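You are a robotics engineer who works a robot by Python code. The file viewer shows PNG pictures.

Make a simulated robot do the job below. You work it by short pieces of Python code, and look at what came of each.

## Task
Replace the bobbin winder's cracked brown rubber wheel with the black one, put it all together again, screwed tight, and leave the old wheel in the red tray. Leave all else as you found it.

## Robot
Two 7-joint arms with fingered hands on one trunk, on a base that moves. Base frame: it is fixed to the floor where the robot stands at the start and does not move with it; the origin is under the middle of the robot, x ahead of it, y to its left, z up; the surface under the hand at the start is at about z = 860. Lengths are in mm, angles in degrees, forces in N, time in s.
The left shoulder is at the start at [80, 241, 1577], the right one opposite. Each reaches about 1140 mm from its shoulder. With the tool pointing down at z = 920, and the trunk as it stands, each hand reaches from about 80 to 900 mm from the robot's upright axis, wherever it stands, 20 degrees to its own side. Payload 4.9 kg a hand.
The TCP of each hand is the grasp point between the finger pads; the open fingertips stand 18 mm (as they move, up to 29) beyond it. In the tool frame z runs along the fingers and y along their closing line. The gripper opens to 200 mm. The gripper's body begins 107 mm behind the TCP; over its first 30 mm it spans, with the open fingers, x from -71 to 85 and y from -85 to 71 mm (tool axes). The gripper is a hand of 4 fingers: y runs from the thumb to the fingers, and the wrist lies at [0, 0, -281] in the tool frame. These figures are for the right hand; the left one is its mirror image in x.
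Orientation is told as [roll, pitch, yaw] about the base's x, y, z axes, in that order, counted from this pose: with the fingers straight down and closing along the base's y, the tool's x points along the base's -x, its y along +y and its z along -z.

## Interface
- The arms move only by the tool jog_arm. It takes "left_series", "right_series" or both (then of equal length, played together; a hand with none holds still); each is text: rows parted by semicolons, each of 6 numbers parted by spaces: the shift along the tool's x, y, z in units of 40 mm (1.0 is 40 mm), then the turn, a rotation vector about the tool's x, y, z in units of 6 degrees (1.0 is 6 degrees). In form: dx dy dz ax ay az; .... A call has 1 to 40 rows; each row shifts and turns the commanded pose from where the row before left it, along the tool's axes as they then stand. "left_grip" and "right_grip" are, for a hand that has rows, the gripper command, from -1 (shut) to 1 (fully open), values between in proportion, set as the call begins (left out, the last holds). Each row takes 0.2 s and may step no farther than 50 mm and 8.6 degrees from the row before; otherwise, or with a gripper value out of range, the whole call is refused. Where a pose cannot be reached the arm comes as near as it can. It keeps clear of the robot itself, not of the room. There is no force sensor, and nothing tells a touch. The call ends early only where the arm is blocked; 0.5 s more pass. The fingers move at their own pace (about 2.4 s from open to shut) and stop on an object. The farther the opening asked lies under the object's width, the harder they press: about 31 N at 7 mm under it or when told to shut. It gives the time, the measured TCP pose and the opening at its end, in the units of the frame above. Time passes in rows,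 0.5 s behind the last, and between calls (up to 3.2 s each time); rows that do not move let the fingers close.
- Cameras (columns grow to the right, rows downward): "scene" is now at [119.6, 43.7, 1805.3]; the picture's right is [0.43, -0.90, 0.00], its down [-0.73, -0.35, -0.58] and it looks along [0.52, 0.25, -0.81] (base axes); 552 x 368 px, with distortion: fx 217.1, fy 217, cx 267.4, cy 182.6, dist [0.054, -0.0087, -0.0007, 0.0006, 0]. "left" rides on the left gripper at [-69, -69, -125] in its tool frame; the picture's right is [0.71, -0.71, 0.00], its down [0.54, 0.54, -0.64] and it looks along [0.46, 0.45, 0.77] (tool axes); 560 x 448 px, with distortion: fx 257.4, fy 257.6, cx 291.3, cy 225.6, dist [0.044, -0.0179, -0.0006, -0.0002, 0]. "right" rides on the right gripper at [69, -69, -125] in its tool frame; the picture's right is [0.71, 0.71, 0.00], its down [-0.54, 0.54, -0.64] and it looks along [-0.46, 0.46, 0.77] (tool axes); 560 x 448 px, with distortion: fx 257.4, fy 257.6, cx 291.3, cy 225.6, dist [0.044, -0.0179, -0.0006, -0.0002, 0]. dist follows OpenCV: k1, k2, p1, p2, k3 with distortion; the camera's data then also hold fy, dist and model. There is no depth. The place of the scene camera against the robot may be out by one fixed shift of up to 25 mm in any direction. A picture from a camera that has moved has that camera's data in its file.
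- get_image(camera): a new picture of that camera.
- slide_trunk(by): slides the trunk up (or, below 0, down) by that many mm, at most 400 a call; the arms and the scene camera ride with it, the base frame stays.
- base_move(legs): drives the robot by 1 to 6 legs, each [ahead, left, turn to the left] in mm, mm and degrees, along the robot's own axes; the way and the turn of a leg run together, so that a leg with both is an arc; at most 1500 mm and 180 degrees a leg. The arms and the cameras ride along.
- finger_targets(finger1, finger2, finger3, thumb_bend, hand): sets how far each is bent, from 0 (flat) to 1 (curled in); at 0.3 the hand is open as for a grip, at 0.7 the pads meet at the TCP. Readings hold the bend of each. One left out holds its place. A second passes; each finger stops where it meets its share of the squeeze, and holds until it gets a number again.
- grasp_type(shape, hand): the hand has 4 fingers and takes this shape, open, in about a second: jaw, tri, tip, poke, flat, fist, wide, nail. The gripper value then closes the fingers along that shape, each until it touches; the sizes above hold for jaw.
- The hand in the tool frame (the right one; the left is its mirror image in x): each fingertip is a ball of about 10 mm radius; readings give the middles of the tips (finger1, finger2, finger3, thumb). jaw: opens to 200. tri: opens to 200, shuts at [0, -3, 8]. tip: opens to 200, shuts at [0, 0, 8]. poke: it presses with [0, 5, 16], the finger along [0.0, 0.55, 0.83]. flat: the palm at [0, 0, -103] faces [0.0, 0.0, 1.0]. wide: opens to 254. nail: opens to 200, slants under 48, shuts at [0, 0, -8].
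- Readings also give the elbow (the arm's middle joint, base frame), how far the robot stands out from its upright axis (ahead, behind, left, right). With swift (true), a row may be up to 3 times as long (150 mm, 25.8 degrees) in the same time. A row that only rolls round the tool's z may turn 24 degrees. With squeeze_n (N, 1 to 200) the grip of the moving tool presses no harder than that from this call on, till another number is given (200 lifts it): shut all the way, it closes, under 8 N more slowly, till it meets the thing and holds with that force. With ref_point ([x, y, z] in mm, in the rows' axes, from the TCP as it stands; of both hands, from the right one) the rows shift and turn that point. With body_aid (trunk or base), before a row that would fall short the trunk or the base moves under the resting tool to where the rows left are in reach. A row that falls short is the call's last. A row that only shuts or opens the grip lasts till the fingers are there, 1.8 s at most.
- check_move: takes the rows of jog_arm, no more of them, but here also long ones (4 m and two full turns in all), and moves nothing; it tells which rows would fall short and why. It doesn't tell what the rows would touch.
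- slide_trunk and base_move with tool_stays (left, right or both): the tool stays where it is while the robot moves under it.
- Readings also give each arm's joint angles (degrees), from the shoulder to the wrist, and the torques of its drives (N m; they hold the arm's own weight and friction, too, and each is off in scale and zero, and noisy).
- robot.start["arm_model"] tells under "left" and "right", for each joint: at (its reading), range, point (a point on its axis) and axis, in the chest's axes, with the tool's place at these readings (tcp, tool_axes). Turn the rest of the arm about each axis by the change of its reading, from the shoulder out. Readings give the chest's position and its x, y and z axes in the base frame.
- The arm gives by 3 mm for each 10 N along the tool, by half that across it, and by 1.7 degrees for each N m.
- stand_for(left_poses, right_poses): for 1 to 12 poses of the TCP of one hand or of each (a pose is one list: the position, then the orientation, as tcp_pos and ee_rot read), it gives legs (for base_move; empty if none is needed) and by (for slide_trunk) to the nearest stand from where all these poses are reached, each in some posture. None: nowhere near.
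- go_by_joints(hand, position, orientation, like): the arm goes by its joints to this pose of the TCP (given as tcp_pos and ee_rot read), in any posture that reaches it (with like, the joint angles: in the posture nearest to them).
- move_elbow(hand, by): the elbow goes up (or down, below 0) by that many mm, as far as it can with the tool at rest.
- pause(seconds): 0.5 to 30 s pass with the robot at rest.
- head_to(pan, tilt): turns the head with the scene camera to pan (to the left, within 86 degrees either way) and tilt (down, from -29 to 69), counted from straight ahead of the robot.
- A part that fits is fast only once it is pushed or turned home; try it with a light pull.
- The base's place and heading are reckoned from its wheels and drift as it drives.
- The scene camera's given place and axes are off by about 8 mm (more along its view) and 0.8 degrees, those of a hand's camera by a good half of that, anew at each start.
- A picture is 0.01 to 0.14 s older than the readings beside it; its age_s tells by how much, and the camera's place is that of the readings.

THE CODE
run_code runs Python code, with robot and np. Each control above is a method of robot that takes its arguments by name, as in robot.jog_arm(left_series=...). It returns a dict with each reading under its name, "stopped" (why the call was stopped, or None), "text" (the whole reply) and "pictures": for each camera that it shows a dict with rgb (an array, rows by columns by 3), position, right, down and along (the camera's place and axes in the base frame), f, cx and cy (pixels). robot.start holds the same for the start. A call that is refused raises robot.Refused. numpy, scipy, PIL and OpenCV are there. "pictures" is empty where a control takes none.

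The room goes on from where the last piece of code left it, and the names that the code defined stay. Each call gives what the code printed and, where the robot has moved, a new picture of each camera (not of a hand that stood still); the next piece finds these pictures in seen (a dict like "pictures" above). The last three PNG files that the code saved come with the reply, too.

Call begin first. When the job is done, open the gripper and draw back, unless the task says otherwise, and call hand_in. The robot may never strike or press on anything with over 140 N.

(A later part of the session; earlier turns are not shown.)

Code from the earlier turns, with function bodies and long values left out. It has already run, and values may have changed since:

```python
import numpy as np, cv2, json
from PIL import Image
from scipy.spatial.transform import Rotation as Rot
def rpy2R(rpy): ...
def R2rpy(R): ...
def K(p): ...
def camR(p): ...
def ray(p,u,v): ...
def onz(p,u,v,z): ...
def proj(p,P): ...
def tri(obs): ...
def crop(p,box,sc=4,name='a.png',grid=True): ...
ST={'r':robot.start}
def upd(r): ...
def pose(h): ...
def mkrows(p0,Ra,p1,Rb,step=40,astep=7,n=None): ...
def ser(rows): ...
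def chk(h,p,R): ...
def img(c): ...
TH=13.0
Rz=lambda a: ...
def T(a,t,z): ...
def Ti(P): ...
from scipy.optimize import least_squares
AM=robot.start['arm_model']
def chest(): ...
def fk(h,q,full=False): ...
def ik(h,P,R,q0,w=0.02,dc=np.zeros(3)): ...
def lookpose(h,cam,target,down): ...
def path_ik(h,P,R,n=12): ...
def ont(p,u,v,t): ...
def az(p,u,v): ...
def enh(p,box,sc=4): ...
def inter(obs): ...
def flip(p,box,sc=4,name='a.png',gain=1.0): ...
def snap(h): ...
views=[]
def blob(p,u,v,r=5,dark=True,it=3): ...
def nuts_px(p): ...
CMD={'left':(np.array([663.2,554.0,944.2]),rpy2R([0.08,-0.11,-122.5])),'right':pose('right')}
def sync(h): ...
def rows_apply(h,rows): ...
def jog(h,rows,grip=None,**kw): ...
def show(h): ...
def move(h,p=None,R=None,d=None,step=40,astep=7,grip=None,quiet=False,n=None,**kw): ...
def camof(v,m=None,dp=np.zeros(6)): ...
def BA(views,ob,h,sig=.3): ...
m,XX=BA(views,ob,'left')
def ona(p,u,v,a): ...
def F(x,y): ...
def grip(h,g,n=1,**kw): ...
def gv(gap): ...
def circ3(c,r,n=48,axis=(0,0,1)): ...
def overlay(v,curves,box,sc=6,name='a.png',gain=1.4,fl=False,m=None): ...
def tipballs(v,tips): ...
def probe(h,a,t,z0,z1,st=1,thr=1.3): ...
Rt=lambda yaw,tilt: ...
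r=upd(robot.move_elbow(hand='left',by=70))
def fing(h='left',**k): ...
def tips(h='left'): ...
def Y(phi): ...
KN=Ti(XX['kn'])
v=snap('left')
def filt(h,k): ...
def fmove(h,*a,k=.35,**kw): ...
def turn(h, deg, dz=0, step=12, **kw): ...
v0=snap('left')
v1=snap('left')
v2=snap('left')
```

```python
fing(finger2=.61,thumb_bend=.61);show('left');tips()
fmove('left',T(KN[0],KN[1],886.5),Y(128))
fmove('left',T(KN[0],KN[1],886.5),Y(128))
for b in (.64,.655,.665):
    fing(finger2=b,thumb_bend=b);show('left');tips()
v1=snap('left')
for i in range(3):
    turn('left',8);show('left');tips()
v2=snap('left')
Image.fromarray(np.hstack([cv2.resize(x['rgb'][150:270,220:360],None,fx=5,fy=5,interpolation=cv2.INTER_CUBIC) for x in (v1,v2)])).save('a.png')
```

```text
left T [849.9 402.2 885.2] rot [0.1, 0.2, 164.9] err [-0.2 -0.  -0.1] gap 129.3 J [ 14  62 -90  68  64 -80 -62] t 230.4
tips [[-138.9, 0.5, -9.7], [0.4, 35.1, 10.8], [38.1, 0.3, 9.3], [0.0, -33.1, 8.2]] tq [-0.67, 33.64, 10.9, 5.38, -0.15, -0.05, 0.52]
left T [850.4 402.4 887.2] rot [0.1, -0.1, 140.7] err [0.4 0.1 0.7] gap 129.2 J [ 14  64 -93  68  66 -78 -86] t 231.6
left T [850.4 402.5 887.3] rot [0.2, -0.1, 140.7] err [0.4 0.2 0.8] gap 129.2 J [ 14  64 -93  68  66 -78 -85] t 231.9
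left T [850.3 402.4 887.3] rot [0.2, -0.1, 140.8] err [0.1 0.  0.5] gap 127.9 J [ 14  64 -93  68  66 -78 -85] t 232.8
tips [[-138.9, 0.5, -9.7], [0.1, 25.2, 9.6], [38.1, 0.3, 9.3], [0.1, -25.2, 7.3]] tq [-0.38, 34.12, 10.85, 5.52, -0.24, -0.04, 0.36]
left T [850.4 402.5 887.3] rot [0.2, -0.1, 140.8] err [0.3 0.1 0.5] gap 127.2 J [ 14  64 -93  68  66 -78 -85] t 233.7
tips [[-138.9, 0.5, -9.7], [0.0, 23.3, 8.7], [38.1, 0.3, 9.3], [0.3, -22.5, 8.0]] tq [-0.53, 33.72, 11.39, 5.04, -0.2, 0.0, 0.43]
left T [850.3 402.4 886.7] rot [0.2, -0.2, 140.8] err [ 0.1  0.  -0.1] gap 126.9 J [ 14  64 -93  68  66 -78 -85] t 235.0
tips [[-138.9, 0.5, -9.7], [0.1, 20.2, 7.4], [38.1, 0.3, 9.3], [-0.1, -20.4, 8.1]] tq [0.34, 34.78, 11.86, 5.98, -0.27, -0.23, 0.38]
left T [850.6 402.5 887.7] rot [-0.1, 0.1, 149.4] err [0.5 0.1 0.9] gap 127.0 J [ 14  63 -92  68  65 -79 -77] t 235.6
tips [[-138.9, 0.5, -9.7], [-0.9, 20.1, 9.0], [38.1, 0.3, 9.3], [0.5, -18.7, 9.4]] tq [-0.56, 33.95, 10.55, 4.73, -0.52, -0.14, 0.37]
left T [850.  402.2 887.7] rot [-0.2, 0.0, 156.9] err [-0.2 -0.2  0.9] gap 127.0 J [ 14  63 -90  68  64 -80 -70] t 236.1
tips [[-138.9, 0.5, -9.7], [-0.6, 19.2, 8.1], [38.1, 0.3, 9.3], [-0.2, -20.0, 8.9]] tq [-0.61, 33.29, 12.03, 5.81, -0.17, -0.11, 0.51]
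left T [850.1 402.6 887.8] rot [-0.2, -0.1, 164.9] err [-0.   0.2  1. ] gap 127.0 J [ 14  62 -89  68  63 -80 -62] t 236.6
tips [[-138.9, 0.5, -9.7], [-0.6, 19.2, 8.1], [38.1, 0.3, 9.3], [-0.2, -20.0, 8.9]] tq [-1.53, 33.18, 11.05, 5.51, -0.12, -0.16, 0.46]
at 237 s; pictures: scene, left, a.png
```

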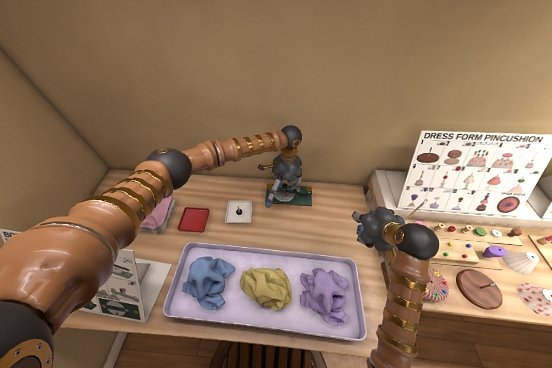

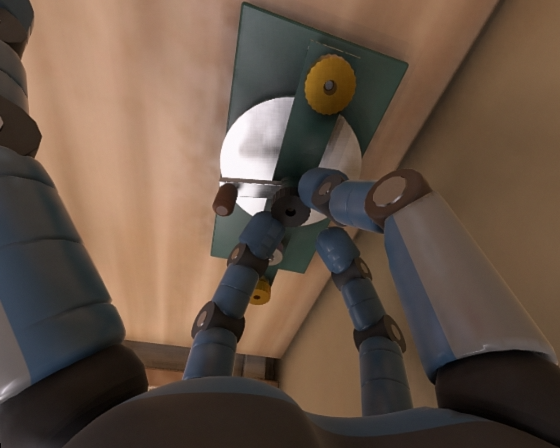

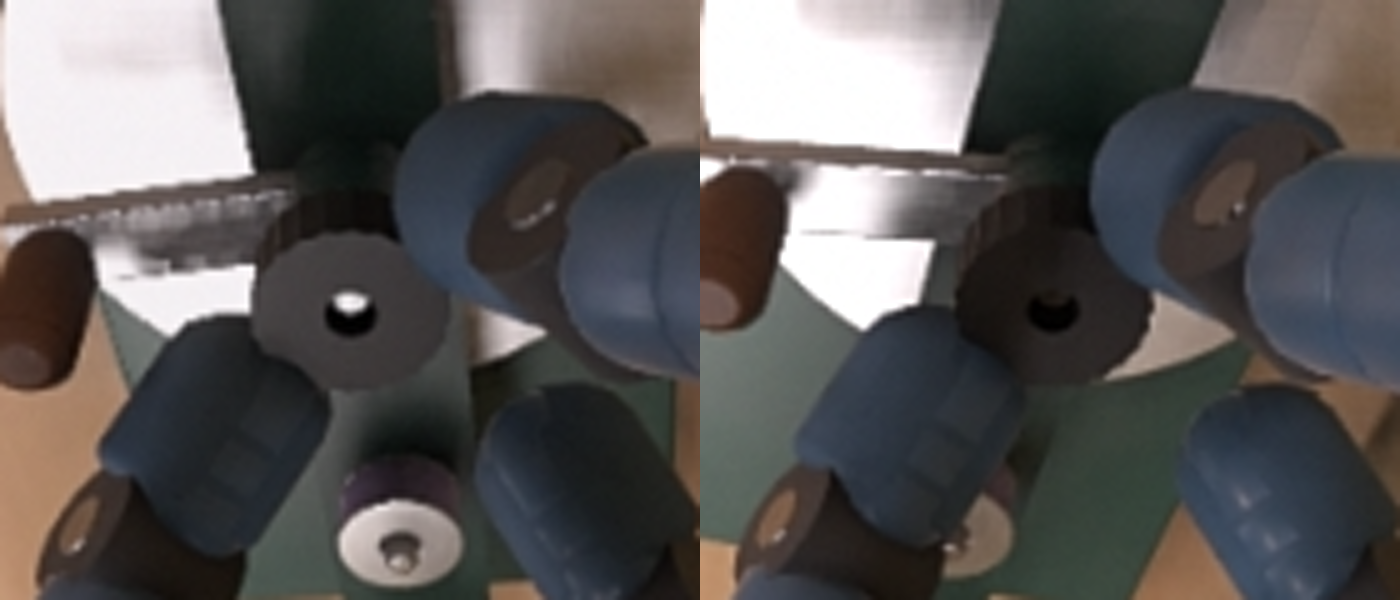

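```python
def handle_az(v,az0=180):
    c=camof(v);im=v['rgb'].astype(float);best=[]
    for az_ in np.arange(az0-60,az0+60,1.):
        pts=[T(KN[0]+38*np.cos(np.radians(az_))+dx,KN[1]+38*np.sin(np.radians(az_))+dy,z) for z in (868,872,876,880,884) for dx,dy in((0,0),(4,0),(-4,0),(0,4),(0,-4))]
        uv=np.round(proj(c,pts)).astype(int);uv=np.clip(uv,0,[559,447]);col=im[uv[:,1],uv[:,0]]
        s=((col[:,0]>1.35*col[:,1])&(col[:,1]>col[:,2])&(col[:,0]<140)).mean();best.append((s,az_))
    b=np.array(best);w=np.clip(b[:,0]-.7*b[:,0].max(),0,None);return (w*b[:,1]).sum()/max(w.sum(),1e-9),b[:,0].max()
print(handle_az(v0),handle_az(v1),handle_az(v2))
for i in range(4):
    turn('left',20);show('left');tips();v=snap('left');print(handle_az(v))
crop(v,(200,130,390,290),5)
```

```text
(np.float64(173.8279411764706), np.float64(0.84)) (np.float64(173.27777777777777), np.float64(0.72)) (np.float64(185.9009009009009), np.float64(0.72))
left T [849.7 402.4 887.4] rot [-0.2, -0.3, -174.8] err [-0.5 -0.   0.6] gap 127.1 J [ 14  60 -87  68  61 -82 -42] t 237.4
tips [[-138.9, 0.5, -9.7], [-0.6, 19.2, 8.1], [38.1, 0.3, 9.3], [-0.2, -20.0, 8.9]] tq [-2.03, 32.09, 10.95, 6.02, 0.28, -0.11, 0.43]
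(np.float64(205.04270462633454), np.float64(0.76))
left T [851.  404.3 888.3] rot [-0.3, 0.2, -154.7] err [0.8 1.9 1.5] gap 126.7 J [ 14  59 -85  68  59 -83 -23] t 238.3
tips [[-138.9, 0.5, -9.7], [0.9, 22.0, 8.6], [38.1, 0.3, 9.3], [0.4, -17.6, 8.9]] tq [-5.07, 29.85, 9.67, 8.82, 1.44, 0.89, 0.46]
(np.float64(209.7266666666667), np.float64(0.6))
left T [847.7 403.5 887.9] rot [-0.1, 0.1, -134.9] err [-2.5  1.1  1.1] gap 126.3 J [ 14  57 -83  68  57 -84  -4] t 239.2
tips [[-138.9, 0.5, -9.7], [1.1, 22.5, 7.5], [38.1, 0.3, 9.3], [0.1, -18.0, 7.6]] tq [-2.85, 31.48, 11.11, 7.42, 0.2, 1.19, 0.35]
(np.float64(211.595818815331), np.float64(0.64))
left T [850.9 401.4 886.3] rot [0.0, 0.1, -114.4] err [ 0.7 -1.  -0.5] gap 127.6 J [ 13  55 -79  68  54 -86  15] t 240.1
tips [[-138.9, 0.5, -9.7], [-2.3, 17.1, 7.5], [38.1, 0.3, 9.3], [-0.1, -23.4, 5.6]] tq [-0.72, 31.36, 8.68, 8.73, 0.63, -0.55, 0.38]
(np.float64(213.08520179372195), np.float64(0.72))
at 240 s; pictures: scene, left, a.png
```

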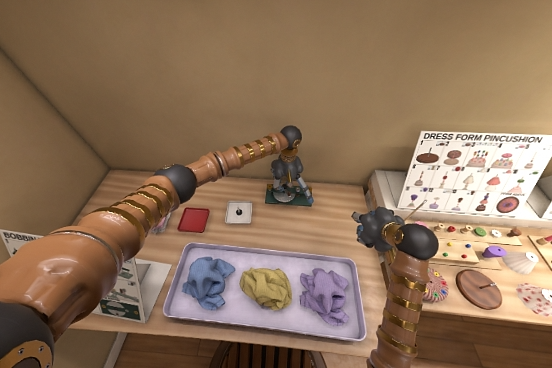

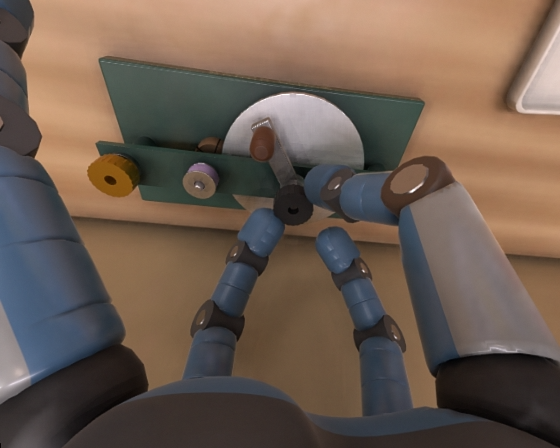

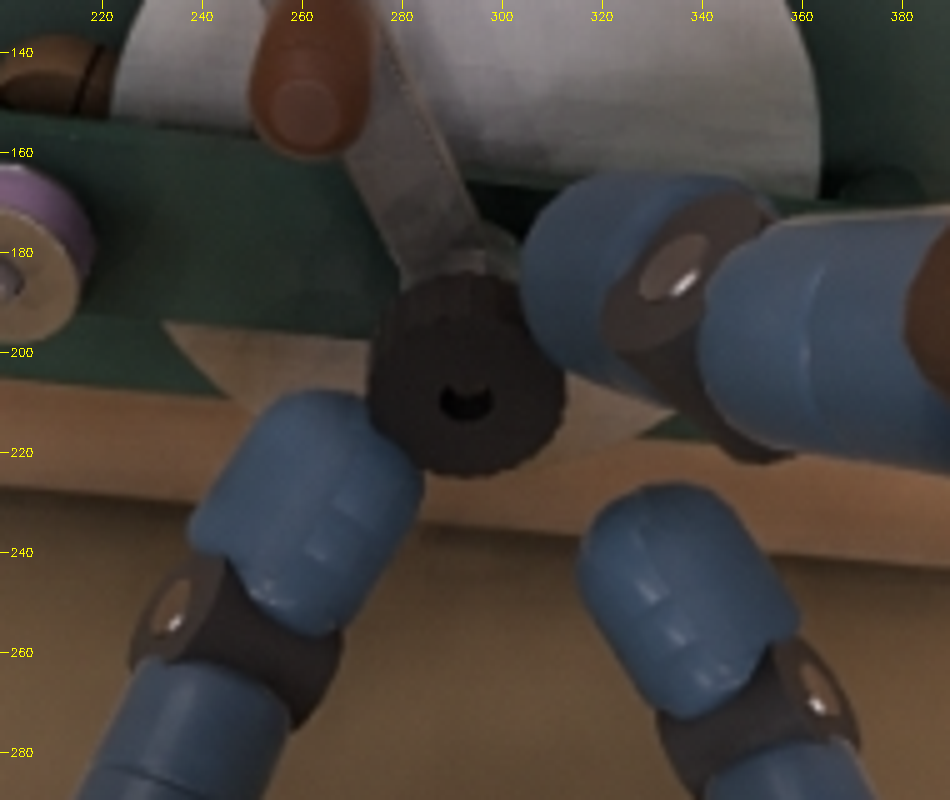

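```python
def edge_pts(v,c0,r,m=None,n=48,w=3.0,arc=None,sign=0,axis=(0,0,1)):
    # finds strongest colour edge near the projected circle
    c=camof(v,m);C=circ3(c0,r,n+1,axis)[:-1];uv=proj(c,C);ctr=proj(c,c0)[0]
    im=cv2.GaussianBlur(v['rgb'].astype(np.float32),(0,0),.6);out=[]
    tg=np.roll(uv,-1,0)-np.roll(uv,1,0);nm=np.c_[tg[:,1],-tg[:,0]];nm/=np.linalg.norm(nm,axis=1)[:,None];nm*=np.sign(((uv-ctr)*nm).sum(1))[:,None]
    s=np.arange(-w,w+.01,.25)
    for k in range(n):
        pts=(uv[k]+np.outer(s,nm[k])).astype(np.float32)
        pr=cv2.remap(im,pts[:,0][None],pts[:,1][None],cv2.INTER_CUBIC)[0]
        g=np.linalg.norm(pr[2:]-pr[:-2],axis=1)*2;i=g.argmax()
        if 0<i<len(g)-1: out.append((k,s[i+1],g[i],nm[k],uv[k]+s[i+1]*nm[k]))
    return out
def fitcirc(v,c0,r,free='xy',w=3.0,thr=8,it=3,verbose=False):
    c0=np.array(c0,float);c=camof(v);n=48
    B={'xy':np.eye(3)[:2],'z':np.eye(3)[2:]}[free.replace('r','')];fr='r' in free
    for _ in range(it):
        E=[e for e in edge_pts(v,c0,r,w=w) if e[2]>thr]
        ks=[e[0] for e in E];N=np.array([e[3] for e in E]);Q=np.array([e[4] for e in E]);W=np.sqrt(np.minimum([e[2] for e in E],40)/40)
        def f(x):
            cc=c0+x[:len(B)]@B;rr=r+(x[-1] if fr else 0);return ((proj(c,circ3(cc,rr,n+1)[:-1][ks])-Q)*N).sum(1)*W
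        s=least_squares(f,np.zeros(len(B)+fr),loss='cauchy',f_scale=.3)
        c0=c0+s.x[:len(B)]@B;r=r+(s.x[-1] if fr else 0);w=max(1.5,w*.6)
    return c0,r,int((abs(s.fun)<.4).sum())
def relfix(v):
    # hand position error seen from the two brass nuts
    out=[]
    for X in (XX['nR'],XX['nL']):
        u=proj(camof(v),X)[0]
        if 130<u[0]<420 and 10<u[1]<300:
            cc,r,n=fitcirc(v,X,12.7);out.append((np.round(Ti(cc-X),1),n))
    return out
for x in views[:5]: print(relfix(x),[ (Ti(a),round(b,1),c) for a,b,c in [fitcirc(x,XX['kn'],12,'zr')]])
def knob_stroke(phi0,phi1,z,dz=0,b=.665):
    fing(finger2=.61,thumb_bend=.61)
    cur=R2rpy(CMD['left'][1])[2]-TH;d=(phi0-cur+180)%360-180
    turn('left',d,step=22);filt('left',.3)
    fmove('left',T(KN[0],KN[1],z),Y(phi0),quiet=True)
    v=snap('left');a0=handle_az(v,(phi0+phi1)/2);cc,r,n=fitcirc(v,T(KN[0],KN[1],z-2.7),12.1,'z')
    fing(finger2=.645,thumb_bend=.645);fing(finger2=b,thumb_bend=b)
    turn('left',phi1-phi0,dz=dz,step=12);show('left');tips()
    v2=snap('left');print('knob z %.1f (%d) crank %.0f -> %.0f'%(cc[2],n,a0[0],handle_az(v2,(phi0+phi1)/2)[0]),relfix(v))
    return v,v2
va,vb=knob_stroke(160,265,886.5)
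overlay(va,[circ3(XX['kn'],12.1)],(200,130,390,290),5);
```

```text
[(array([-0.2, -0. ,  0. ]), 34), (array([-0.5, -0.2,  0. ]), 29)] [(array([850.04, 402.34, 882.71]), np.float64(12.6), 27)]
[(array([-0. ,  0.1,  0. ]), 23), (array([ 0.1, -0. ,  0. ]), 30)] [(array([850.04, 402.34, 883.59]), np.float64(12.4), 31)]
[(array([-0.3, -1.3,  0. ]), 21), (array([ 0.1, -1.1,  0. ]), 32)] [(array([850.04, 402.34, 882.39]), np.float64(12.5), 41)]
[(array([-0.6,  0.7,  0. ]), 28), (array([-0.6,  0.6,  0. ]), 30)] [(array([850.04, 402.34, 882.89]), np.float64(12.4), 35)]
[(array([-0.6,  1. ,  0. ]), 33), (array([-0.3,  0.1,  0. ]), 24)] [(array([850.04, 402.34, 883.08]), np.float64(12.3), 35)]
left T [848.3 401.1 887.1] rot [-0.3, 0.1, -81.8] err [-2.3 -1.1  0.4] gap 126.7 J [ 12  53 -74  68  50 -89  46] t 247.3
tips [[-138.9, 0.5, -9.7], [-5.6, 18.6, 8.2], [38.1, 0.3, 9.3], [0.2, -18.4, 7.8]] tq [0.57, 33.97, 9.86, 7.62, -1.36, 0.95, 0.61]
knob z 883.1 (23) crank 206 -> 242 [(array([-0.7,  0.7,  0. ]), 14), (array([-0.5,  0.5,  0. ]), 19)]
at 247 s; pictures: scene, left, a.png
```

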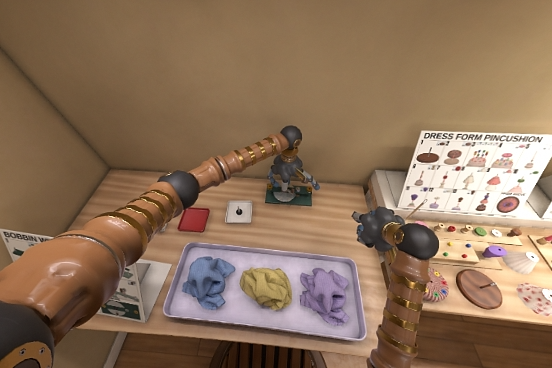

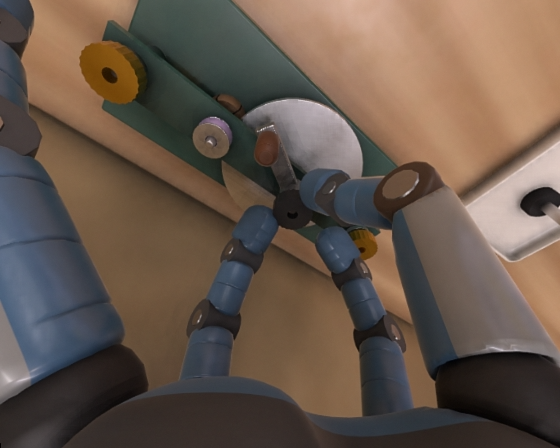

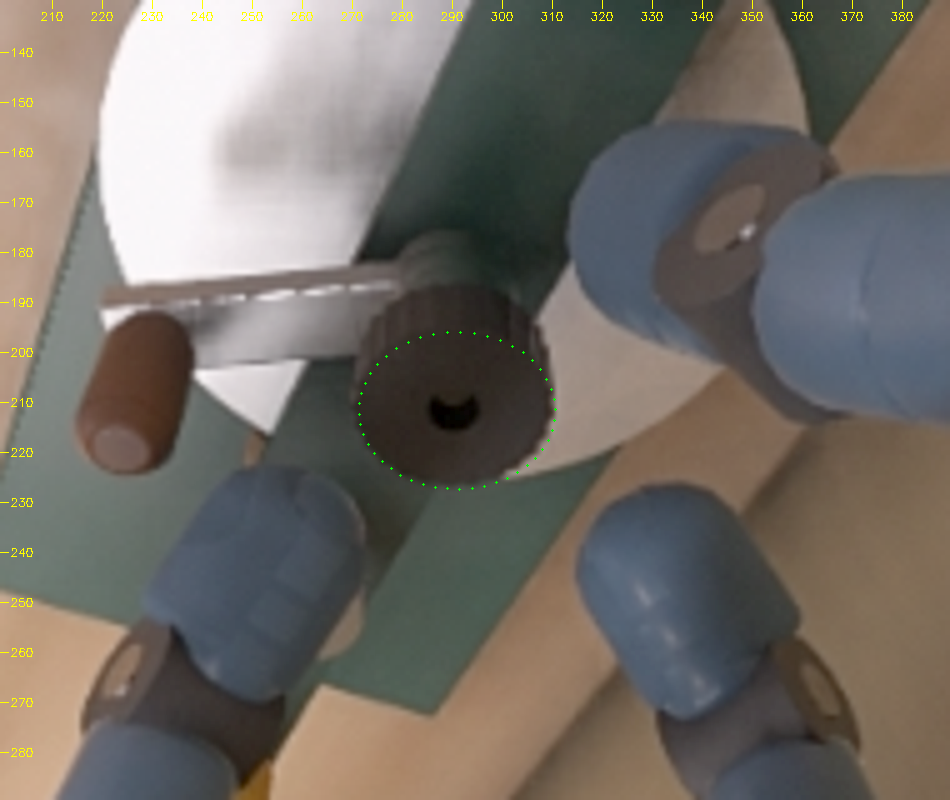

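```python
def jaxes(h,q):
    m=AM[h];Rm=np.eye(3);t=np.zeros(3);pts=[];axs=[];c,C=chest()
    for i in range(7):
        ax=np.array(m['axis'][i]);ax=ax/np.linalg.norm(ax);pt=np.array(m['point'][i])
        pts.append(C@(Rm@pt+t)+c);axs.append(C@Rm@ax)
        Ri=Rot.from_rotvec(ax*(q[i]-m['at'][i]),degrees=True).as_matrix()
        t=t+Rm@(pt-Ri@pt);Rm=Rm@Ri
    return np.array(pts),np.array(axs)
def Jt(h,r=None):
    r=r or ST['r'];pts,axs=jaxes(h,r[h+'_joint angles']);P=np.array(r[h+'_tcp_pos'])-[0,0,8]
    return np.array([np.cross(axs[i],(P-pts[i])/1000) for i in range(7)]),axs
def force(h,base,r=None):
    r=r or ST['r'];J,axs=Jt(h,r);d=np.array(r[h+'_joint torques'])-base
    w=1/np.array([.6,.8,.6,.6,.12,.12,.08])
    A=np.c_[J,axs[:,2]];x=np.linalg.lstsq(A*w[:,None],-d*w,rcond=None)[0]
    return np.round(Ti(x[:3]),1),round(x[3],2)
r_=ST['r'];fing(finger2=.61,thumb_bend=.61);upd(robot.pause(seconds=.5));tips();show('left')
print(force('left',np.array(ST['r']['left_joint torques']),r_))
v=snap('left');print(handle_az(v,230))
Image.fromarray(np.hstack([crop_ for crop_ in [overlay(x,[],(200,110,390,290),4,None) for x in (vb,v)]])).save('a.png')
```

```text
tips [[-138.9, 0.5, -9.7], [-0.8, 31.8, 8.5], [38.1, 0.3, 9.3], [0.0, -31.7, 8.3]] tq [-0.82, 32.38, 8.93, 8.6, -0.02, 0.12, 0.47]
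left T [848.3 403.1 886.5] rot [-0.1, 0.4, -81.9] err [-2.2  1.  -0.2] gap 129.1 J [ 12  53 -74  68  50 -89  46] t 248.8
(array([-5.3, -0.5,  1.9]), np.float64(-0.13))
(np.float64(239.9444444444444), np.float64(0.88))
at 249 s; pictures: scene, a.png
```

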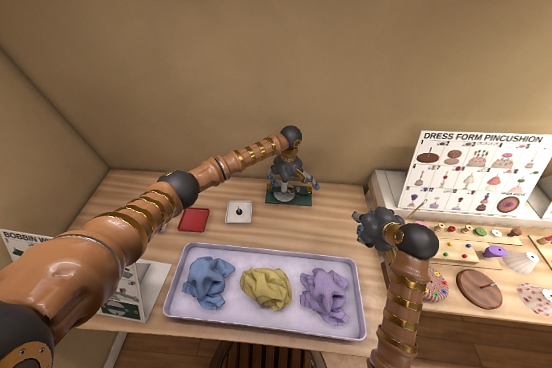

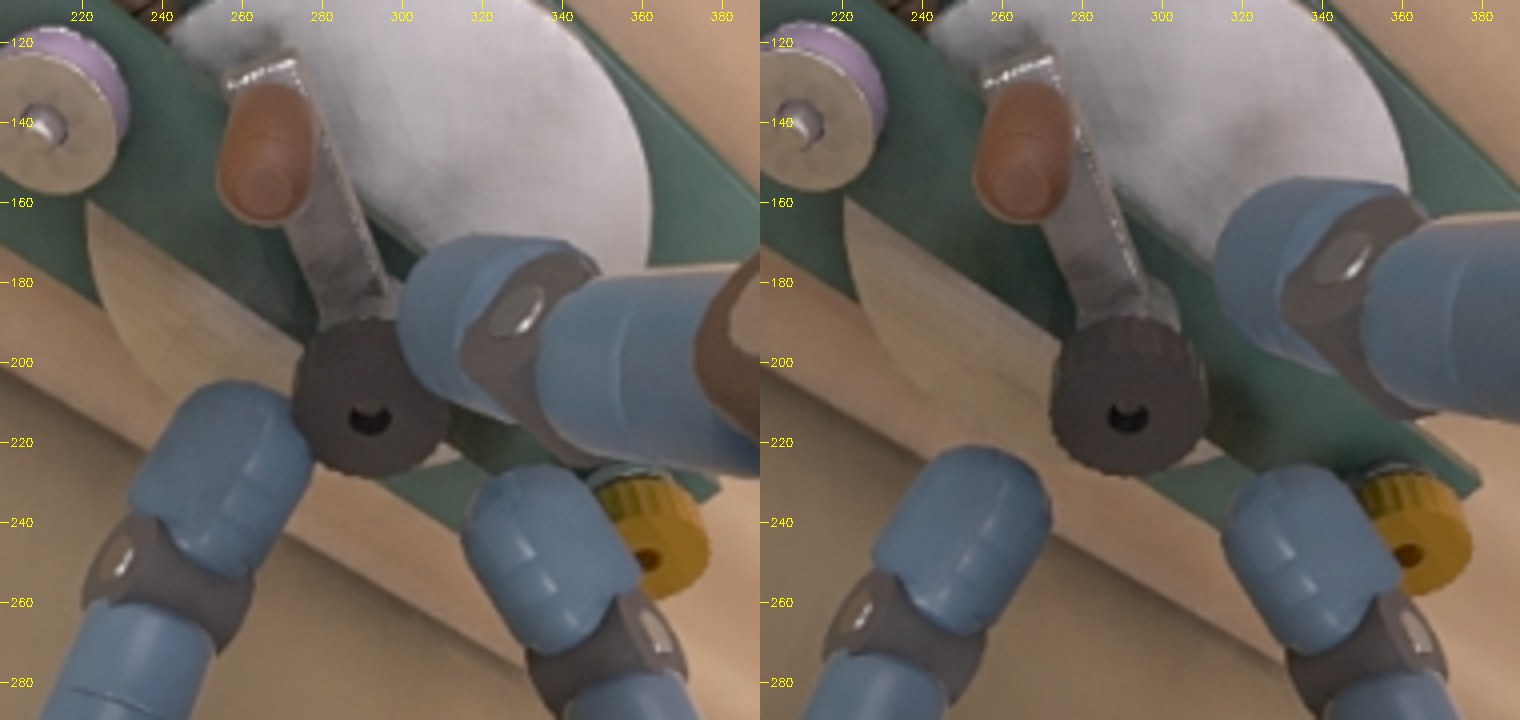

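```python
fmove('left',T(KN[0],KN[1],920),Y(268))
fmove('left',T(780,402,935),Y(268))
upd(robot.grasp_type(shape='tip',hand='left'));grip('left',gv(40));grip('left',gv(40),3)
fmove('left',T(KN[0],KN[1],915),Y(248))
fmove('left',T(KN[0],KN[1],885),Y(248),step=10)
fmove('left',T(KN[0],KN[1],885),Y(248));tips();base=np.array(ST['r']['left_joint torques'])
grip('left',gv(17),squeeze_n=200);grip('left',gv(17),2);show('left');tips();print(force('left',base),handle_az(snap('left'),240))
pp=[snap('left')]
for i in range(5):
    turn('left',9);show('left');tips();pp.append(snap('left'));print(force('left',base),handle_az(pp[-1],260))
Image.fromarray(np.hstack([overlay(x,[],(230,130,350,250),4,None) for x in (pp[0],pp[2],pp[5])])).save('a.png')
```

```text
left T [850.2 403.  920.4] rot [0.0, 0.1, -78.8] err [0.2 0.6 0.4] gap 129.1 J [ 13  54 -73  72  51 -92  50] t 249.5
left T [779.4 401.6 934.4] rot [0.2, -0.1, -78.9] err [-0.6 -0.4 -0.6] gap 129.0 J [ 20  50 -77  87  48 -98  57] t 250.3
left T [849.9 403.3 914.6] rot [-0.3, 0.1, -99.0] err [-0.1  0.9 -0.4] gap 40.5 J [ 14  56 -77  71  54 -90  31] t 254.9
left T [850.1 401.1 885.5] rot [0.0, 0.1, -98.8] err [ 0.1 -1.2  0.5] gap 40.5 J [ 13  54 -77  68  52 -87  30] t 255.8
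left T [849.9 402.2 884.4] rot [-0.1, 0.1, -98.8] err [-0.2 -0.1 -0.6] gap 40.5 J [ 13  54 -77  68  52 -87  30] t 256.3
tips [[-144.8, -0.3, -12.6], [-0.4, 29.7, 7.9], [146.7, -0.4, -14.0], [-0.4, -30.7, 7.3]] tq [-1.0, 31.81, 10.28, 8.42, -0.09, 0.06, 0.39]
left T [849.8 402.7 884.2] rot [-0.2, 0.1, -98.8] err [-0.2  0.4 -0.6] gap 28.6 J [ 13  54 -77  68  52 -87  30] t 259.1
tips [[-115.8, -0.6, 6.6], [0.1, 18.6, 4.9], [116.3, -0.3, 6.4], [0.0, -18.1, 4.9]] tq [-0.5, 35.43, 11.24, 9.24, -0.17, 0.07, 0.42]
(array([-0.3, -0.3, -4.7]), np.float64(-0.03)) (np.float64(259.92138063279003), np.float64(0.92))
left T [849.6 402.5 884.2] rot [-0.3, 0.0, -89.7] err [-0.4  0.2 -0.6] gap 28.6 J [ 13  54 -76  68  52 -88  38] t 259.7
tips [[-115.8, -0.6, 6.6], [0.1, 18.6, 4.9], [116.3, -0.3, 6.4], [0.0, -18.1, 4.9]] tq [-0.99, 34.03, 10.88, 9.26, -0.23, -0.1, 0.4]
(array([ 0.1, -0.6, -3.4]), np.float64(0.01)) (np.float64(255.7760252365931), np.float64(0.92))
left T [849.5 402.1 884.2] rot [0.0, 0.2, -81.1] err [-0.4 -0.2 -0.6] gap 28.6 J [ 12  53 -75  68  50 -88  47] t 260.2
tips [[-115.8, -0.6, 6.6], [0.1, 18.6, 4.9], [116.3, -0.3, 6.4], [0.0, -18.1, 4.9]] tq [-0.76, 35.26, 11.08, 10.64, -0.01, 0.11, 0.43]
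(array([ 0.2,  0.3, -5.6]), np.float64(-0.03)) (np.float64(264.6576576576576), np.float64(0.88))
left T [849.7 402.4 884.3] rot [0.0, -0.2, -72.0] err [-0.3  0.1 -0.5] gap 28.6 J [ 12  52 -73  68  49 -89  55] t 260.7
tips [[-115.8, -0.6, 6.6], [0.1, 18.6, 4.9], [116.3, -0.3, 6.4], [0.0, -18.1, 4.9]] tq [-0.95, 35.05, 10.24, 10.44, -0.1, -0.06, 0.45]
(array([ 0.4, -0.2, -4.8]), np.float64(-0.03)) (np.float64(274.2068965517241), np.float64(0.96))
left T [849.8 402.7 884.2] rot [-0.3, -0.2, -63.0] err [-0.2  0.4 -0.6] gap 28.6 J [ 12  51 -72  68  48 -89  64] t 261.2
tips [[-115.8, -0.6, 6.6], [0.1, 18.6, 4.9], [116.3, -0.3, 6.4], [0.0, -18.1, 4.9]] tq [-0.26, 34.06, 9.81, 10.37, -0.22, -0.18, 0.49]
(array([ 0.4, -0.8, -3.6]), np.float64(-0.07)) (np.float64(283.19178082191786), np.float64(0.96))
left T [848.1 401.6 883.3] rot [-0.2, 0.1, -53.9] err [-1.9 -0.7 -1.5] gap 28.6 J [ 12  50 -70  68  46 -90  72] t 261.7
tips [[-115.8, -0.6, 6.6], [0.1, 18.6, 4.9], [116.3, -0.3, 6.4], [0.0, -18.1, 4.9]] tq [0.02, 33.46, 10.35, 10.71, -0.12, -0.07, 0.38]
(array([ 0.4, -0.4, -3.7]), np.float64(0.02)) (np.float64(289.4488054607509), np.float64(0.92))
at 262 s; pictures: scene, left, a.png
```

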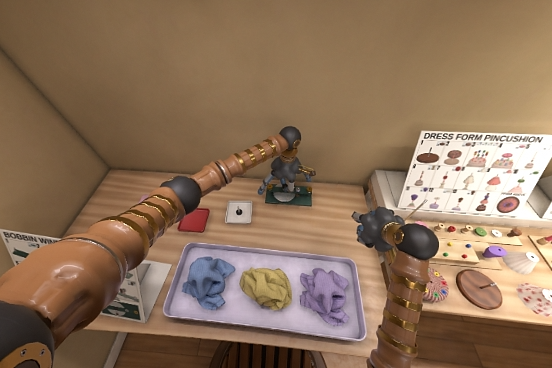

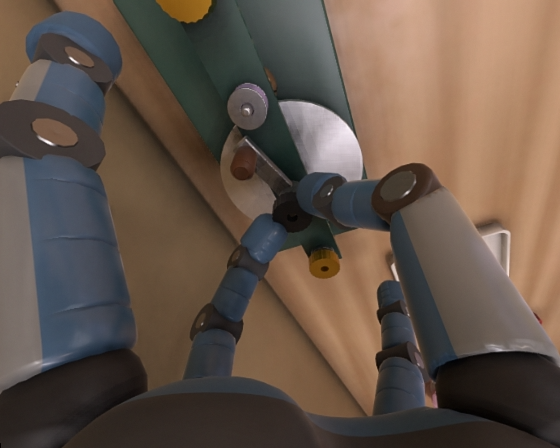

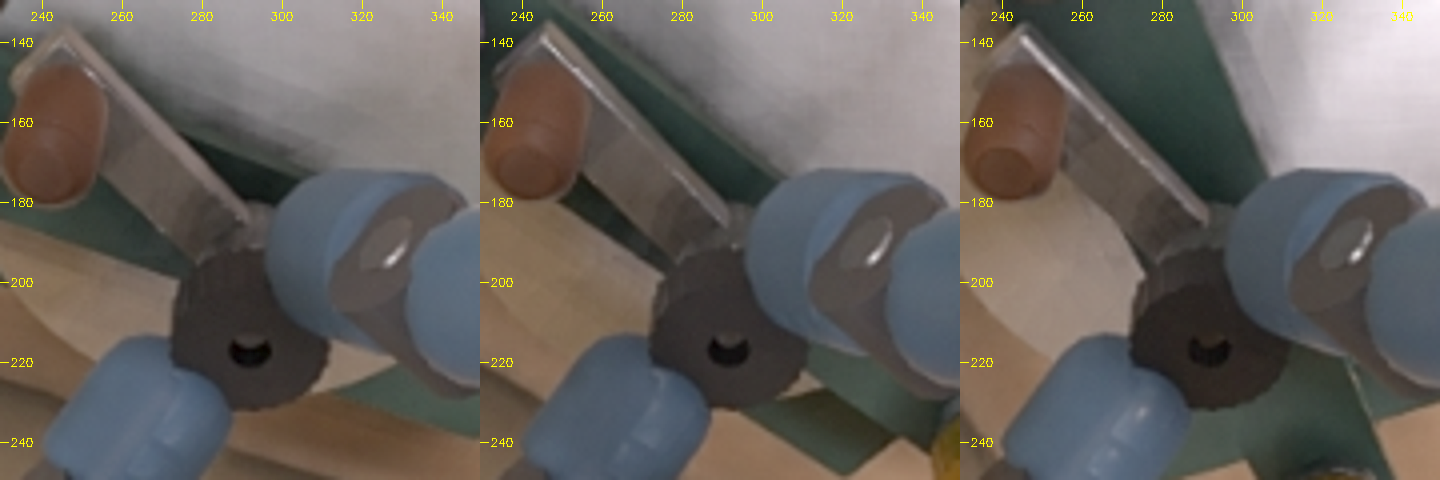

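```python
turn('left',-20);grip('left',gv(40));grip('left',gv(40),2);show('left');tips();print(handle_az(snap('left'),270))
def Rside(e,az=0,side=-1):
    z=T(np.cos(np.radians(e))*np.cos(np.radians(az)),np.cos(np.radians(e))*np.sin(np.radians(az)),-np.sin(np.radians(e)))
    e1=side*T(-np.sin(np.radians(az)),np.cos(np.radians(az)),0);e2=np.cross(z,e1)
    return np.array([(e1+e2)/2**.5,(e2-e1)/2**.5,z]).T
RH=Rside(32)
sync('right')
path_ik('right',T(660,280,940),RH);chk('right',T(660,280,940),RH)
q,e=ik('right',T(778,402,834),RH,[0,10,-10,100,10,-50,-140]);print(q,e,[Ti(x) for x in fk('right',q,True)[2][3:6]])
```

```text
left T [848.2 401.2 883.8] rot [-0.3, 0.1, -74.0] err [-1.8 -1.1 -1. ] gap 40.9 J [ 12  52 -74  68  50 -89  53] t 265.3
tips [[-145.0, 0.1, -11.6], [-0.1, 29.2, 7.8], [146.0, -1.0, -12.0], [-0.2, -29.9, 7.7]] tq [-0.7, 32.54, 9.43, 8.55, -0.03, 0.02, 0.41]
(np.float64(269.1486761710794), np.float64(0.84))
[  6.9  -21.95  -3.52 137.05  -1.68 -74.63 -82.33] 0.1 elbow [  73.59  192.04 1037.34]
[  0.38 -25.38  -6.2  135.15 -10.81 -63.94 -91.3 ] 0.1 elbow [  46.8   179.31 1045.88]
[ -5.81 -27.27  -7.85 132.02 -19.2  -54.41 -99.94] 0.1 elbow [  33.18  162.28 1051.26]
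[ -11.83  -27.79   -8.24  128.25  -26.23  -46.34 -109.02] 0.0 elbow [  31.69  144.18 1052.77]
every row is in reach
right fingertips at the last pose, as now bent (base frame): [[583.0, 407.0, 923.0], [577.0, 434.0, 923.0], [591.0, 437.0, 946.0], [597.0, 410.0, 947.0]]
[ -6.2   -6.65 -24.12  96.75 -41.48 -43.66 -87.56] 0.020007483565881064 [array([ 185.12,  190.2 , 1018.93]), array([298.34, 259.37, 979.31]), array([539.97, 402.07, 982.78])]
at 265 s; pictures: scene, left
```

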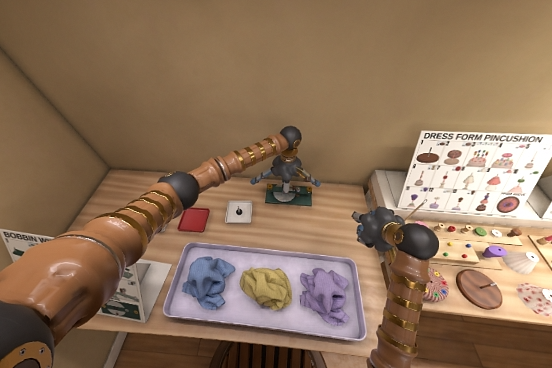

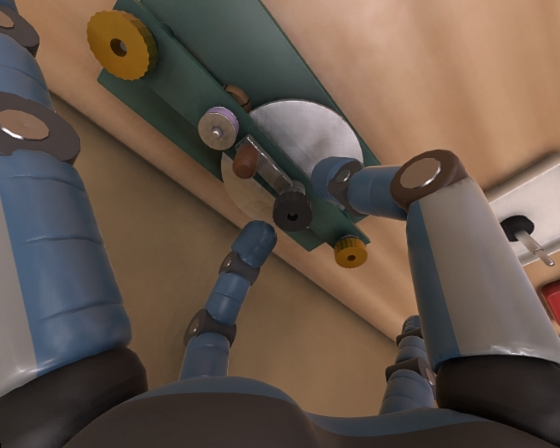

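```python
RH=Rside(35)
grip('right',gv(0),squeeze_n=200)
fmove('right',T(680,280,940),RH)
fmove('right',T(710,402,880),RH)
fmove('right',T(750,402,835),RH,step=15)
fmove('right',T(762,402,830),RH);tips('right')
vr=snap('right');vl=snap('left')
overlay(vl,[circ3(T(KN[0],KN[1],z),55) for z in (826,829,832)],(200,60,400,280),5);
```

```text
right T [680.2 278.7 938.3] rot [-45.1, -35.2, 73.0] err [ 0.2 -1.3 -1.7] gap 0.1 J [ -11  -24   -8  128  -22  -52 -113] t 269.5
right T [711.4 401.3 878.3] rot [-45.2, -35.3, 72.8] err [ 1.4 -0.7 -1.7] gap 0.1 J [-12 -14 -21 111 -38 -53 -93] t 271.3
right T [749.2 400.6 834.3] rot [-45.2, -35.3, 72.8] err [-0.8 -1.4 -0.7] gap 0.1 J [-11  -9 -20 101 -39 -48 -90] t 272.7
right T [762.1 401.6 830.6] rot [-45.4, -35.2, 73.3] err [ 0.1 -0.4  0.6] gap 0.1 J [-11  -8 -20  99 -38 -47 -90] t 273.7
tips [[10.2, -0.2, 8.7], [-0.6, 8.7, 8.7], [-9.1, 0.7, 8.9], [0.0, -8.6, 8.5]] tq [-0.3, 11.85, -1.41, 14.61, -0.8, 1.46, 0.0]
at 274 s; pictures: scene, right, a.png
```

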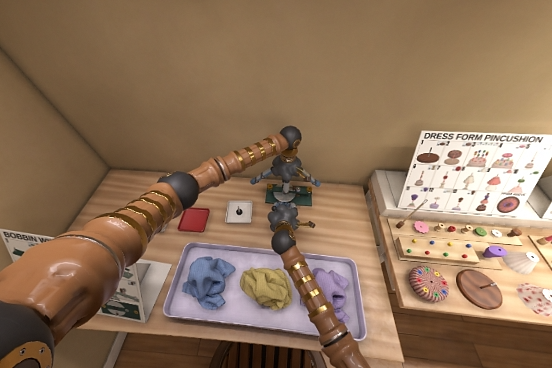

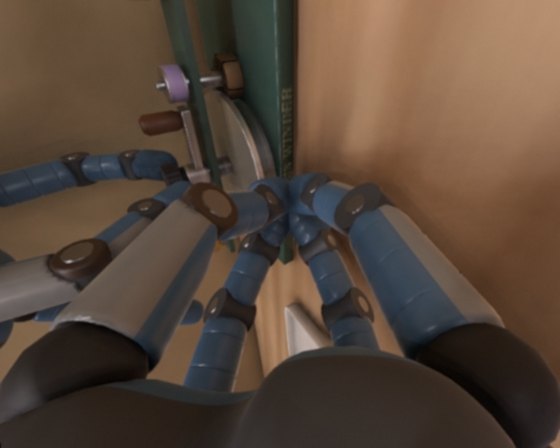

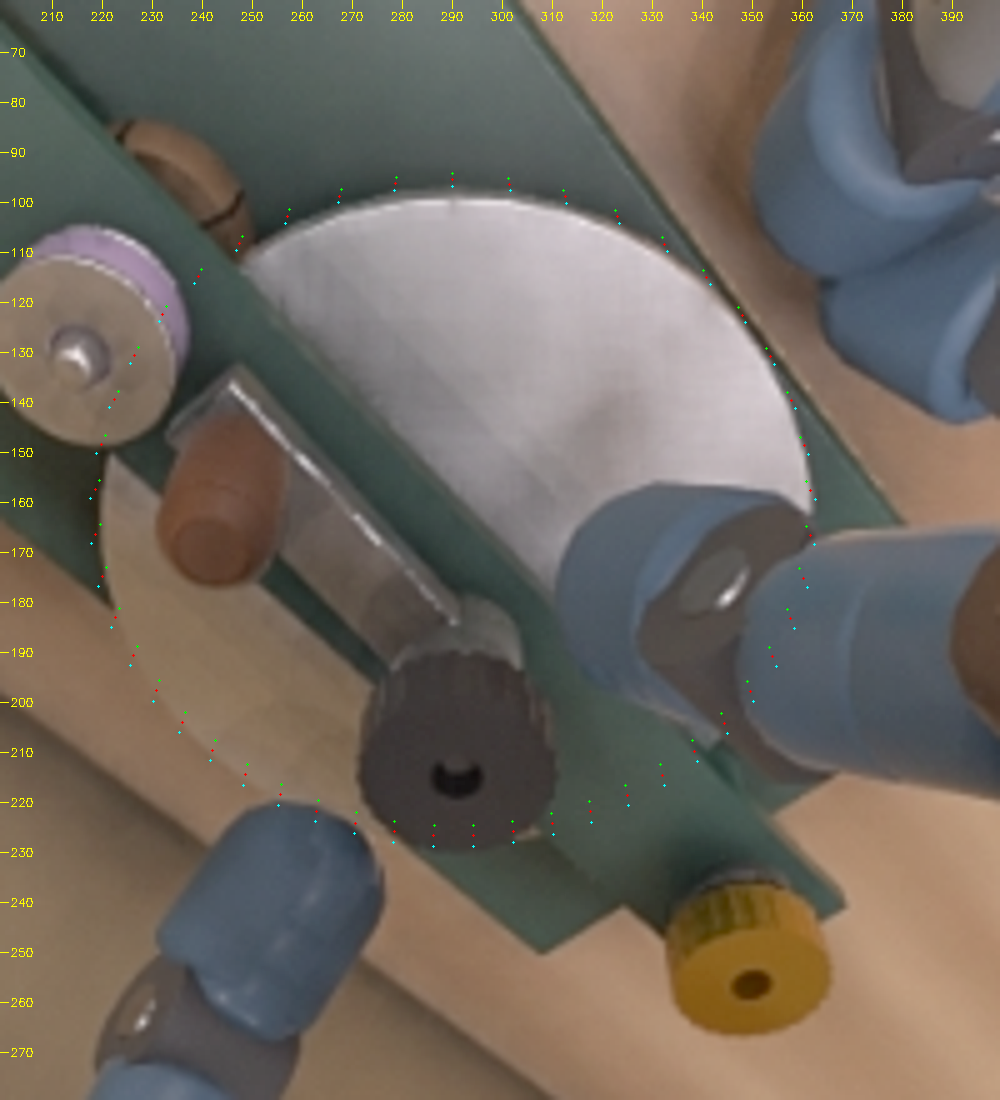

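```python
def avg_tq(h,n=3):
    return np.mean([grip_hold(h)[h+'_joint torques'] for _ in range(n)],0)
def grip_hold(h): return jog(h,[[0]*6])
fmove('right',T(768,402,830),RH)
baseR=avg_tq('right')
for a in np.arange(771,790,1.5):
    r=move('right',T(a,402,830),RH,quiet=True);F=force('right',baseR);print(a,np.round(Ti(r['right_tcp_pos']),1),F,r['right_fingertips'])
    if F[0][0]<-10: break
AR=a
```

```text
right T [769.  403.  830.2] rot [-45.4, -35.2, 73.2] err [1.  1.  0.2] gap 0.1 J [-11  -7 -20  99 -38 -47 -90] t 274.3
771.0 [769.7 401.6 829.2] (array([-1. , -0. ,  0.2]), np.float64(0.0)) [[10.2, -0.2, 8.7], [-0.6, 8.7, 8.7], [-9.1, 0.7, 8.9], [0.0, -8.6, 8.5]]
772.5 [772.3 399.9 829. ] (array([0.1, 0.4, 0.4]), np.float64(-0.13)) [[10.2, -0.2, 8.7], [-0.6, 8.7, 8.7], [-9.1, 0.7, 8.9], [0.0, -8.6, 8.5]]
774.0 [773.6 401.5 828.2] (array([-0.5,  0.4,  0.1]), np.float64(-0.05)) [[10.2, -0.2, 8.7], [-0.6, 8.7, 8.7], [-9.1, 0.7, 8.9], [0.0, -8.6, 8.5]]
775.5 [773.6 401.8 829.3] (array([-3. , -0.5,  0.7]), np.float64(0.03)) [[10.2, -0.2, 8.7], [0.8, 8.9, 8.6], [-9.1, 0.7, 8.9], [0.0, -8.6, 8.5]]
777.0 [773.7 401.8 829.3] (array([-4.6, -0.8,  0.6]), np.float64(-0.09)) [[10.2, -0.2, 8.7], [0.8, 8.9, 8.6], [-9.1, 0.7, 8.9], [0.0, -8.6, 8.5]]
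778.5 [774.1 401.7 829.4] (array([-9.2, -0.7,  1.7]), np.float64(0.03)) [[9.5, 0.7, 9.2], [0.8, 8.9, 8.6], [-9.1, 0.7, 8.9], [0.0, -8.6, 8.5]]
780.0 [775.  402.4 830.1] (array([-12.6,  -0.6,   2.5]), np.float64(-0.0)) [[9.5, 0.7, 9.2], [0.8, 8.9, 8.6], [-9.1, 0.7, 8.9], [0.0, -8.6, 8.5]]
at 278 s; pictures: scene, right
```

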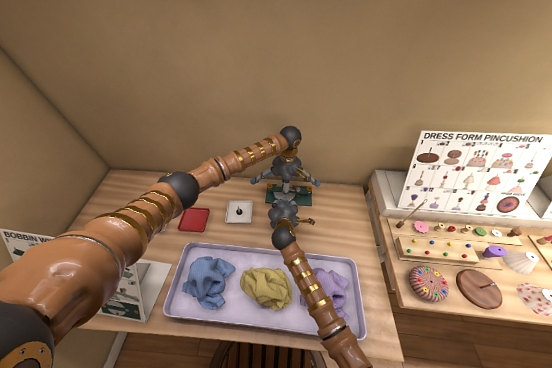

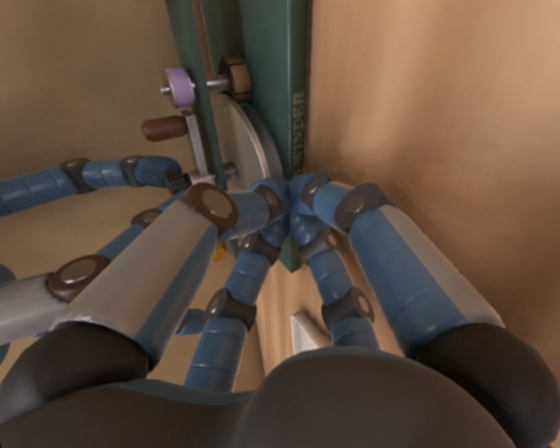

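```python
fmove('left',T(KN[0],KN[1],884.5),Y(245))
fmove('left',T(KN[0],KN[1],884.5),Y(245));base=avg_tq('left',2);print(relfix(snap('left')))
grip('left',gv(17));grip('left',gv(17),2);show('left');tips();print(force('left',base),handle_az(snap('left'),270))
pp=[snap('left')]
for i in range(6):
    r=turn('left',8.5);pp.append(snap('left'));print(r['left_fingertips'][1],r['left_fingertips'][3],force('left',base),force('right',baseR),handle_az(pp[-1],270))
Image.fromarray(np.hstack([overlay(x,[],(230,130,350,250),4,None) for x in (pp[0],pp[3],pp[6])])).save('a.png')
```

```text
left T [848.1 402.3 886.1] rot [0.3, -0.1, -102.0] err [-1.9 -0.   1.6] gap 40.9 J [ 13  55 -78  68  53 -86  27] t 279.6
left T [848.6 403.3 884.7] rot [0.3, -0.1, -101.9] err [-1.5  0.9  0.2] gap 40.9 J [ 13  55 -78  68  53 -86  27] t 279.9
[(array([-1. , -0.4,  0. ]), 23)]
left T [849.1 402.8 883.4] rot [0.3, -0.1, -101.8] err [-0.4  0.2 -1.2] gap 29.6 J [ 13  55 -78  68  53 -86  27] t 283.3
tips [[-115.9, -0.4, 5.6], [0.2, 19.2, 4.9], [119.0, 0.2, 6.5], [-0.1, -19.3, 5.5]] tq [0.03, 35.02, 10.94, 8.5, -0.35, -0.14, 0.38]
(array([-0.4, -1.1, -3.8]), np.float64(0.08)) (np.float64(277.02235469448584), np.float64(0.84))
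[-1.1, 18.2, 4.5] [-0.1, -19.3, 5.5] (array([ 0.2,  0.5, -3.6]), np.float64(0.05)) (array([-10.5,   0.5,   1. ]), np.float64(-0.06)) (np.float64(279.3269230769231), np.float64(0.8))
[-3.5, 18.1, 4.9] [-0.5, -17.7, 4.5] (array([ 0.9,  2.9, -4.6]), np.float64(0.04)) (array([-11.7,  -0.2,   1.9]), np.float64(0.05)) (np.float64(272.5785536159601), np.float64(0.76))
[-2.9, 17.6, 5.5] [-0.5, -17.7, 4.5] (array([ 0.9,  1.1, -4.1]), np.float64(0.05)) (array([-11.8,  -0.6,   2.1]), np.float64(-0.02)) (np.float64(271.0547945205479), np.float64(0.88))
[-2.4, 18.4, 5.0] [-0.5, -17.7, 4.5] (array([ 1. ,  1.3, -5.1]), np.float64(-0.04)) (array([-13.4,  -0.9,   3.3]), np.float64(-0.04)) (np.float64(271.5149456521739), np.float64(0.92))
[-0.9, 18.4, 5.4] [-0.5, -17.7, 4.5] (array([ 1. ,  0.6, -5.6]), np.float64(0.08)) (array([-12.1,  -1. ,   2.2]), np.float64(0.01)) (np.float64(270.8965517241379), np.float64(0.96))
[0.0, 17.9, 5.3] [-0.5, -17.7, 4.5] (array([ 1.5,  0.3, -4.1]), np.float64(-0.03)) (array([-11.9,  -0.8,   1.9]), np.float64(0.0)) (np.float64(269.5862068965518), np.float64(0.96))
at 287 s; pictures: scene, left, a.png
```

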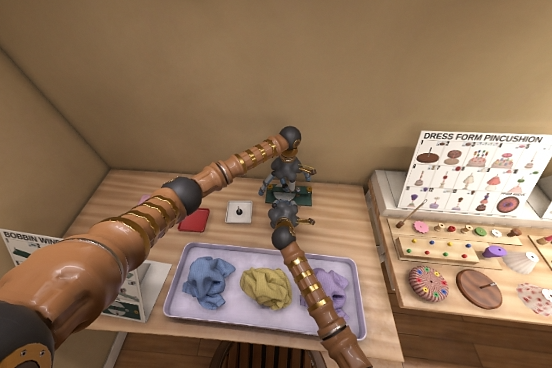

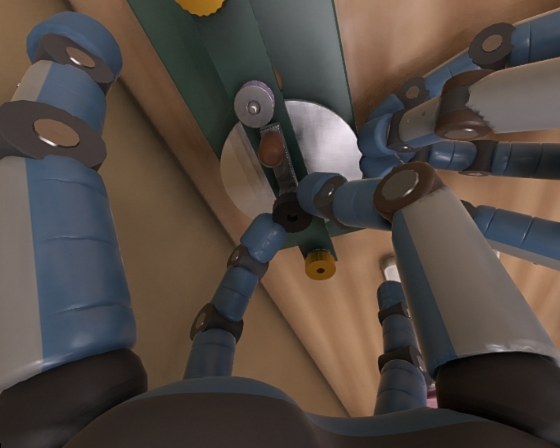

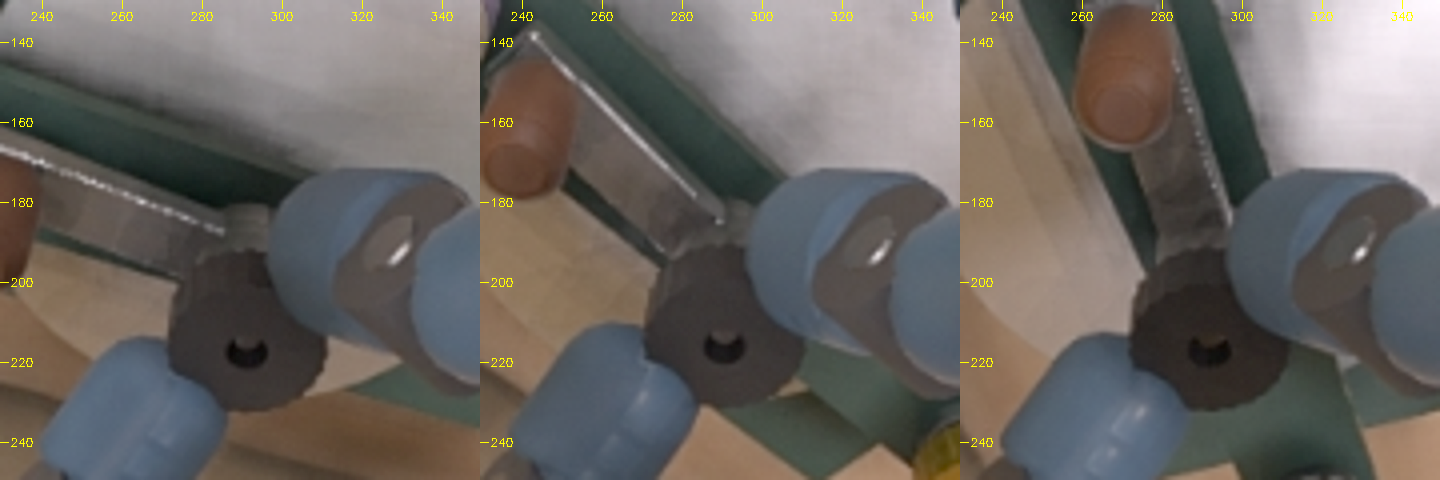

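```python
def phi_of(h='left'): return (R2rpy(CMD[h][1])[2]-TH)%360
def topz(v,X,r,z0):
    # top height of a knob on a known axis, corrected by the brass nuts / bobbin seen in the same picture
    cc,_,n=fitcirc(v,T(X[0],X[1],z0),r,'z',w=3.5);return round(cc[2],1),n
KZ=883.0; total=51
def tip_stroke(X,ztop,phi0,phi1,dz=0,gopen=36,gshut=17,r=12.4,zoff=2.5):
    global total
    grip('left',gv(gopen));
    d=(phi0-phi_of()+180)%360-180
    turn('left',d,step=20);filt('left',.3)
    fmove('left',T(X[0],X[1],ztop+zoff),Y(phi0),quiet=True);base=np.array(ST['r']['left_joint torques'])
    v=snap('left');z,n=topz(v,X,r,ztop)
    grip('left',gv(gshut));grip('left',gv(gshut),1)
    F0=force('left',base)
    rr=turn('left',phi1-phi0,dz=dz,step=12);total+=phi1-phi0
    print('total',total,'top',z,n,'F',F0[0],force('left',base)[0],'tips',rr['left_fingertips'][1],rr['left_fingertips'][3],'z',rr['left_tcp_pos'][2],'R',force('right',baseR)[0])
    return v,z
for i in range(4):
    v,z=tip_stroke(KN,KZ,243,297,dz=.3);KZ=.5*KZ+.5*z+.2
overlay(v,[circ3(T(KN[0],KN[1],z),12.4)],(200,130,390,290),5);
```

```text
total 105 top 885.0 21 F [-2.1 -0.1 -6.9] [-0.4  1.7 -8.5] tips [0.2, 17.8, 6.1] [-0.7, -18.7, 6.4] z 884.1 R [-11.4  -0.3   2.6]
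total 159 top 885.8 14 F [ 0.5  2.7 -6.7] [ 0.6  3.4 -6.3] tips [-1.2, 19.6, 5.5] [-0.9, -18.3, 6.9] z 886.7 R [-10.8  -0.3   2.1]
total 213 top 883.7 24 F [-2.1 -0.6 -2.5] [ 2.1  0.3 -3.2] tips [1.6, 19.3, 6.8] [-0.2, -18.1, 7.4] z 887.3 R [-9.8 -0.3  0.5]
total 267 top 884.2 25 F [-3.  -1.5 -2.6] [ 1.  -3.2 -1.1] tips [-0.9, 18.8, 6.7] [0.1, -18.3, 7.2] z 888.2 R [-9.5 -0.1  0.5]
at 317 s; pictures: scene, left, a.png
```

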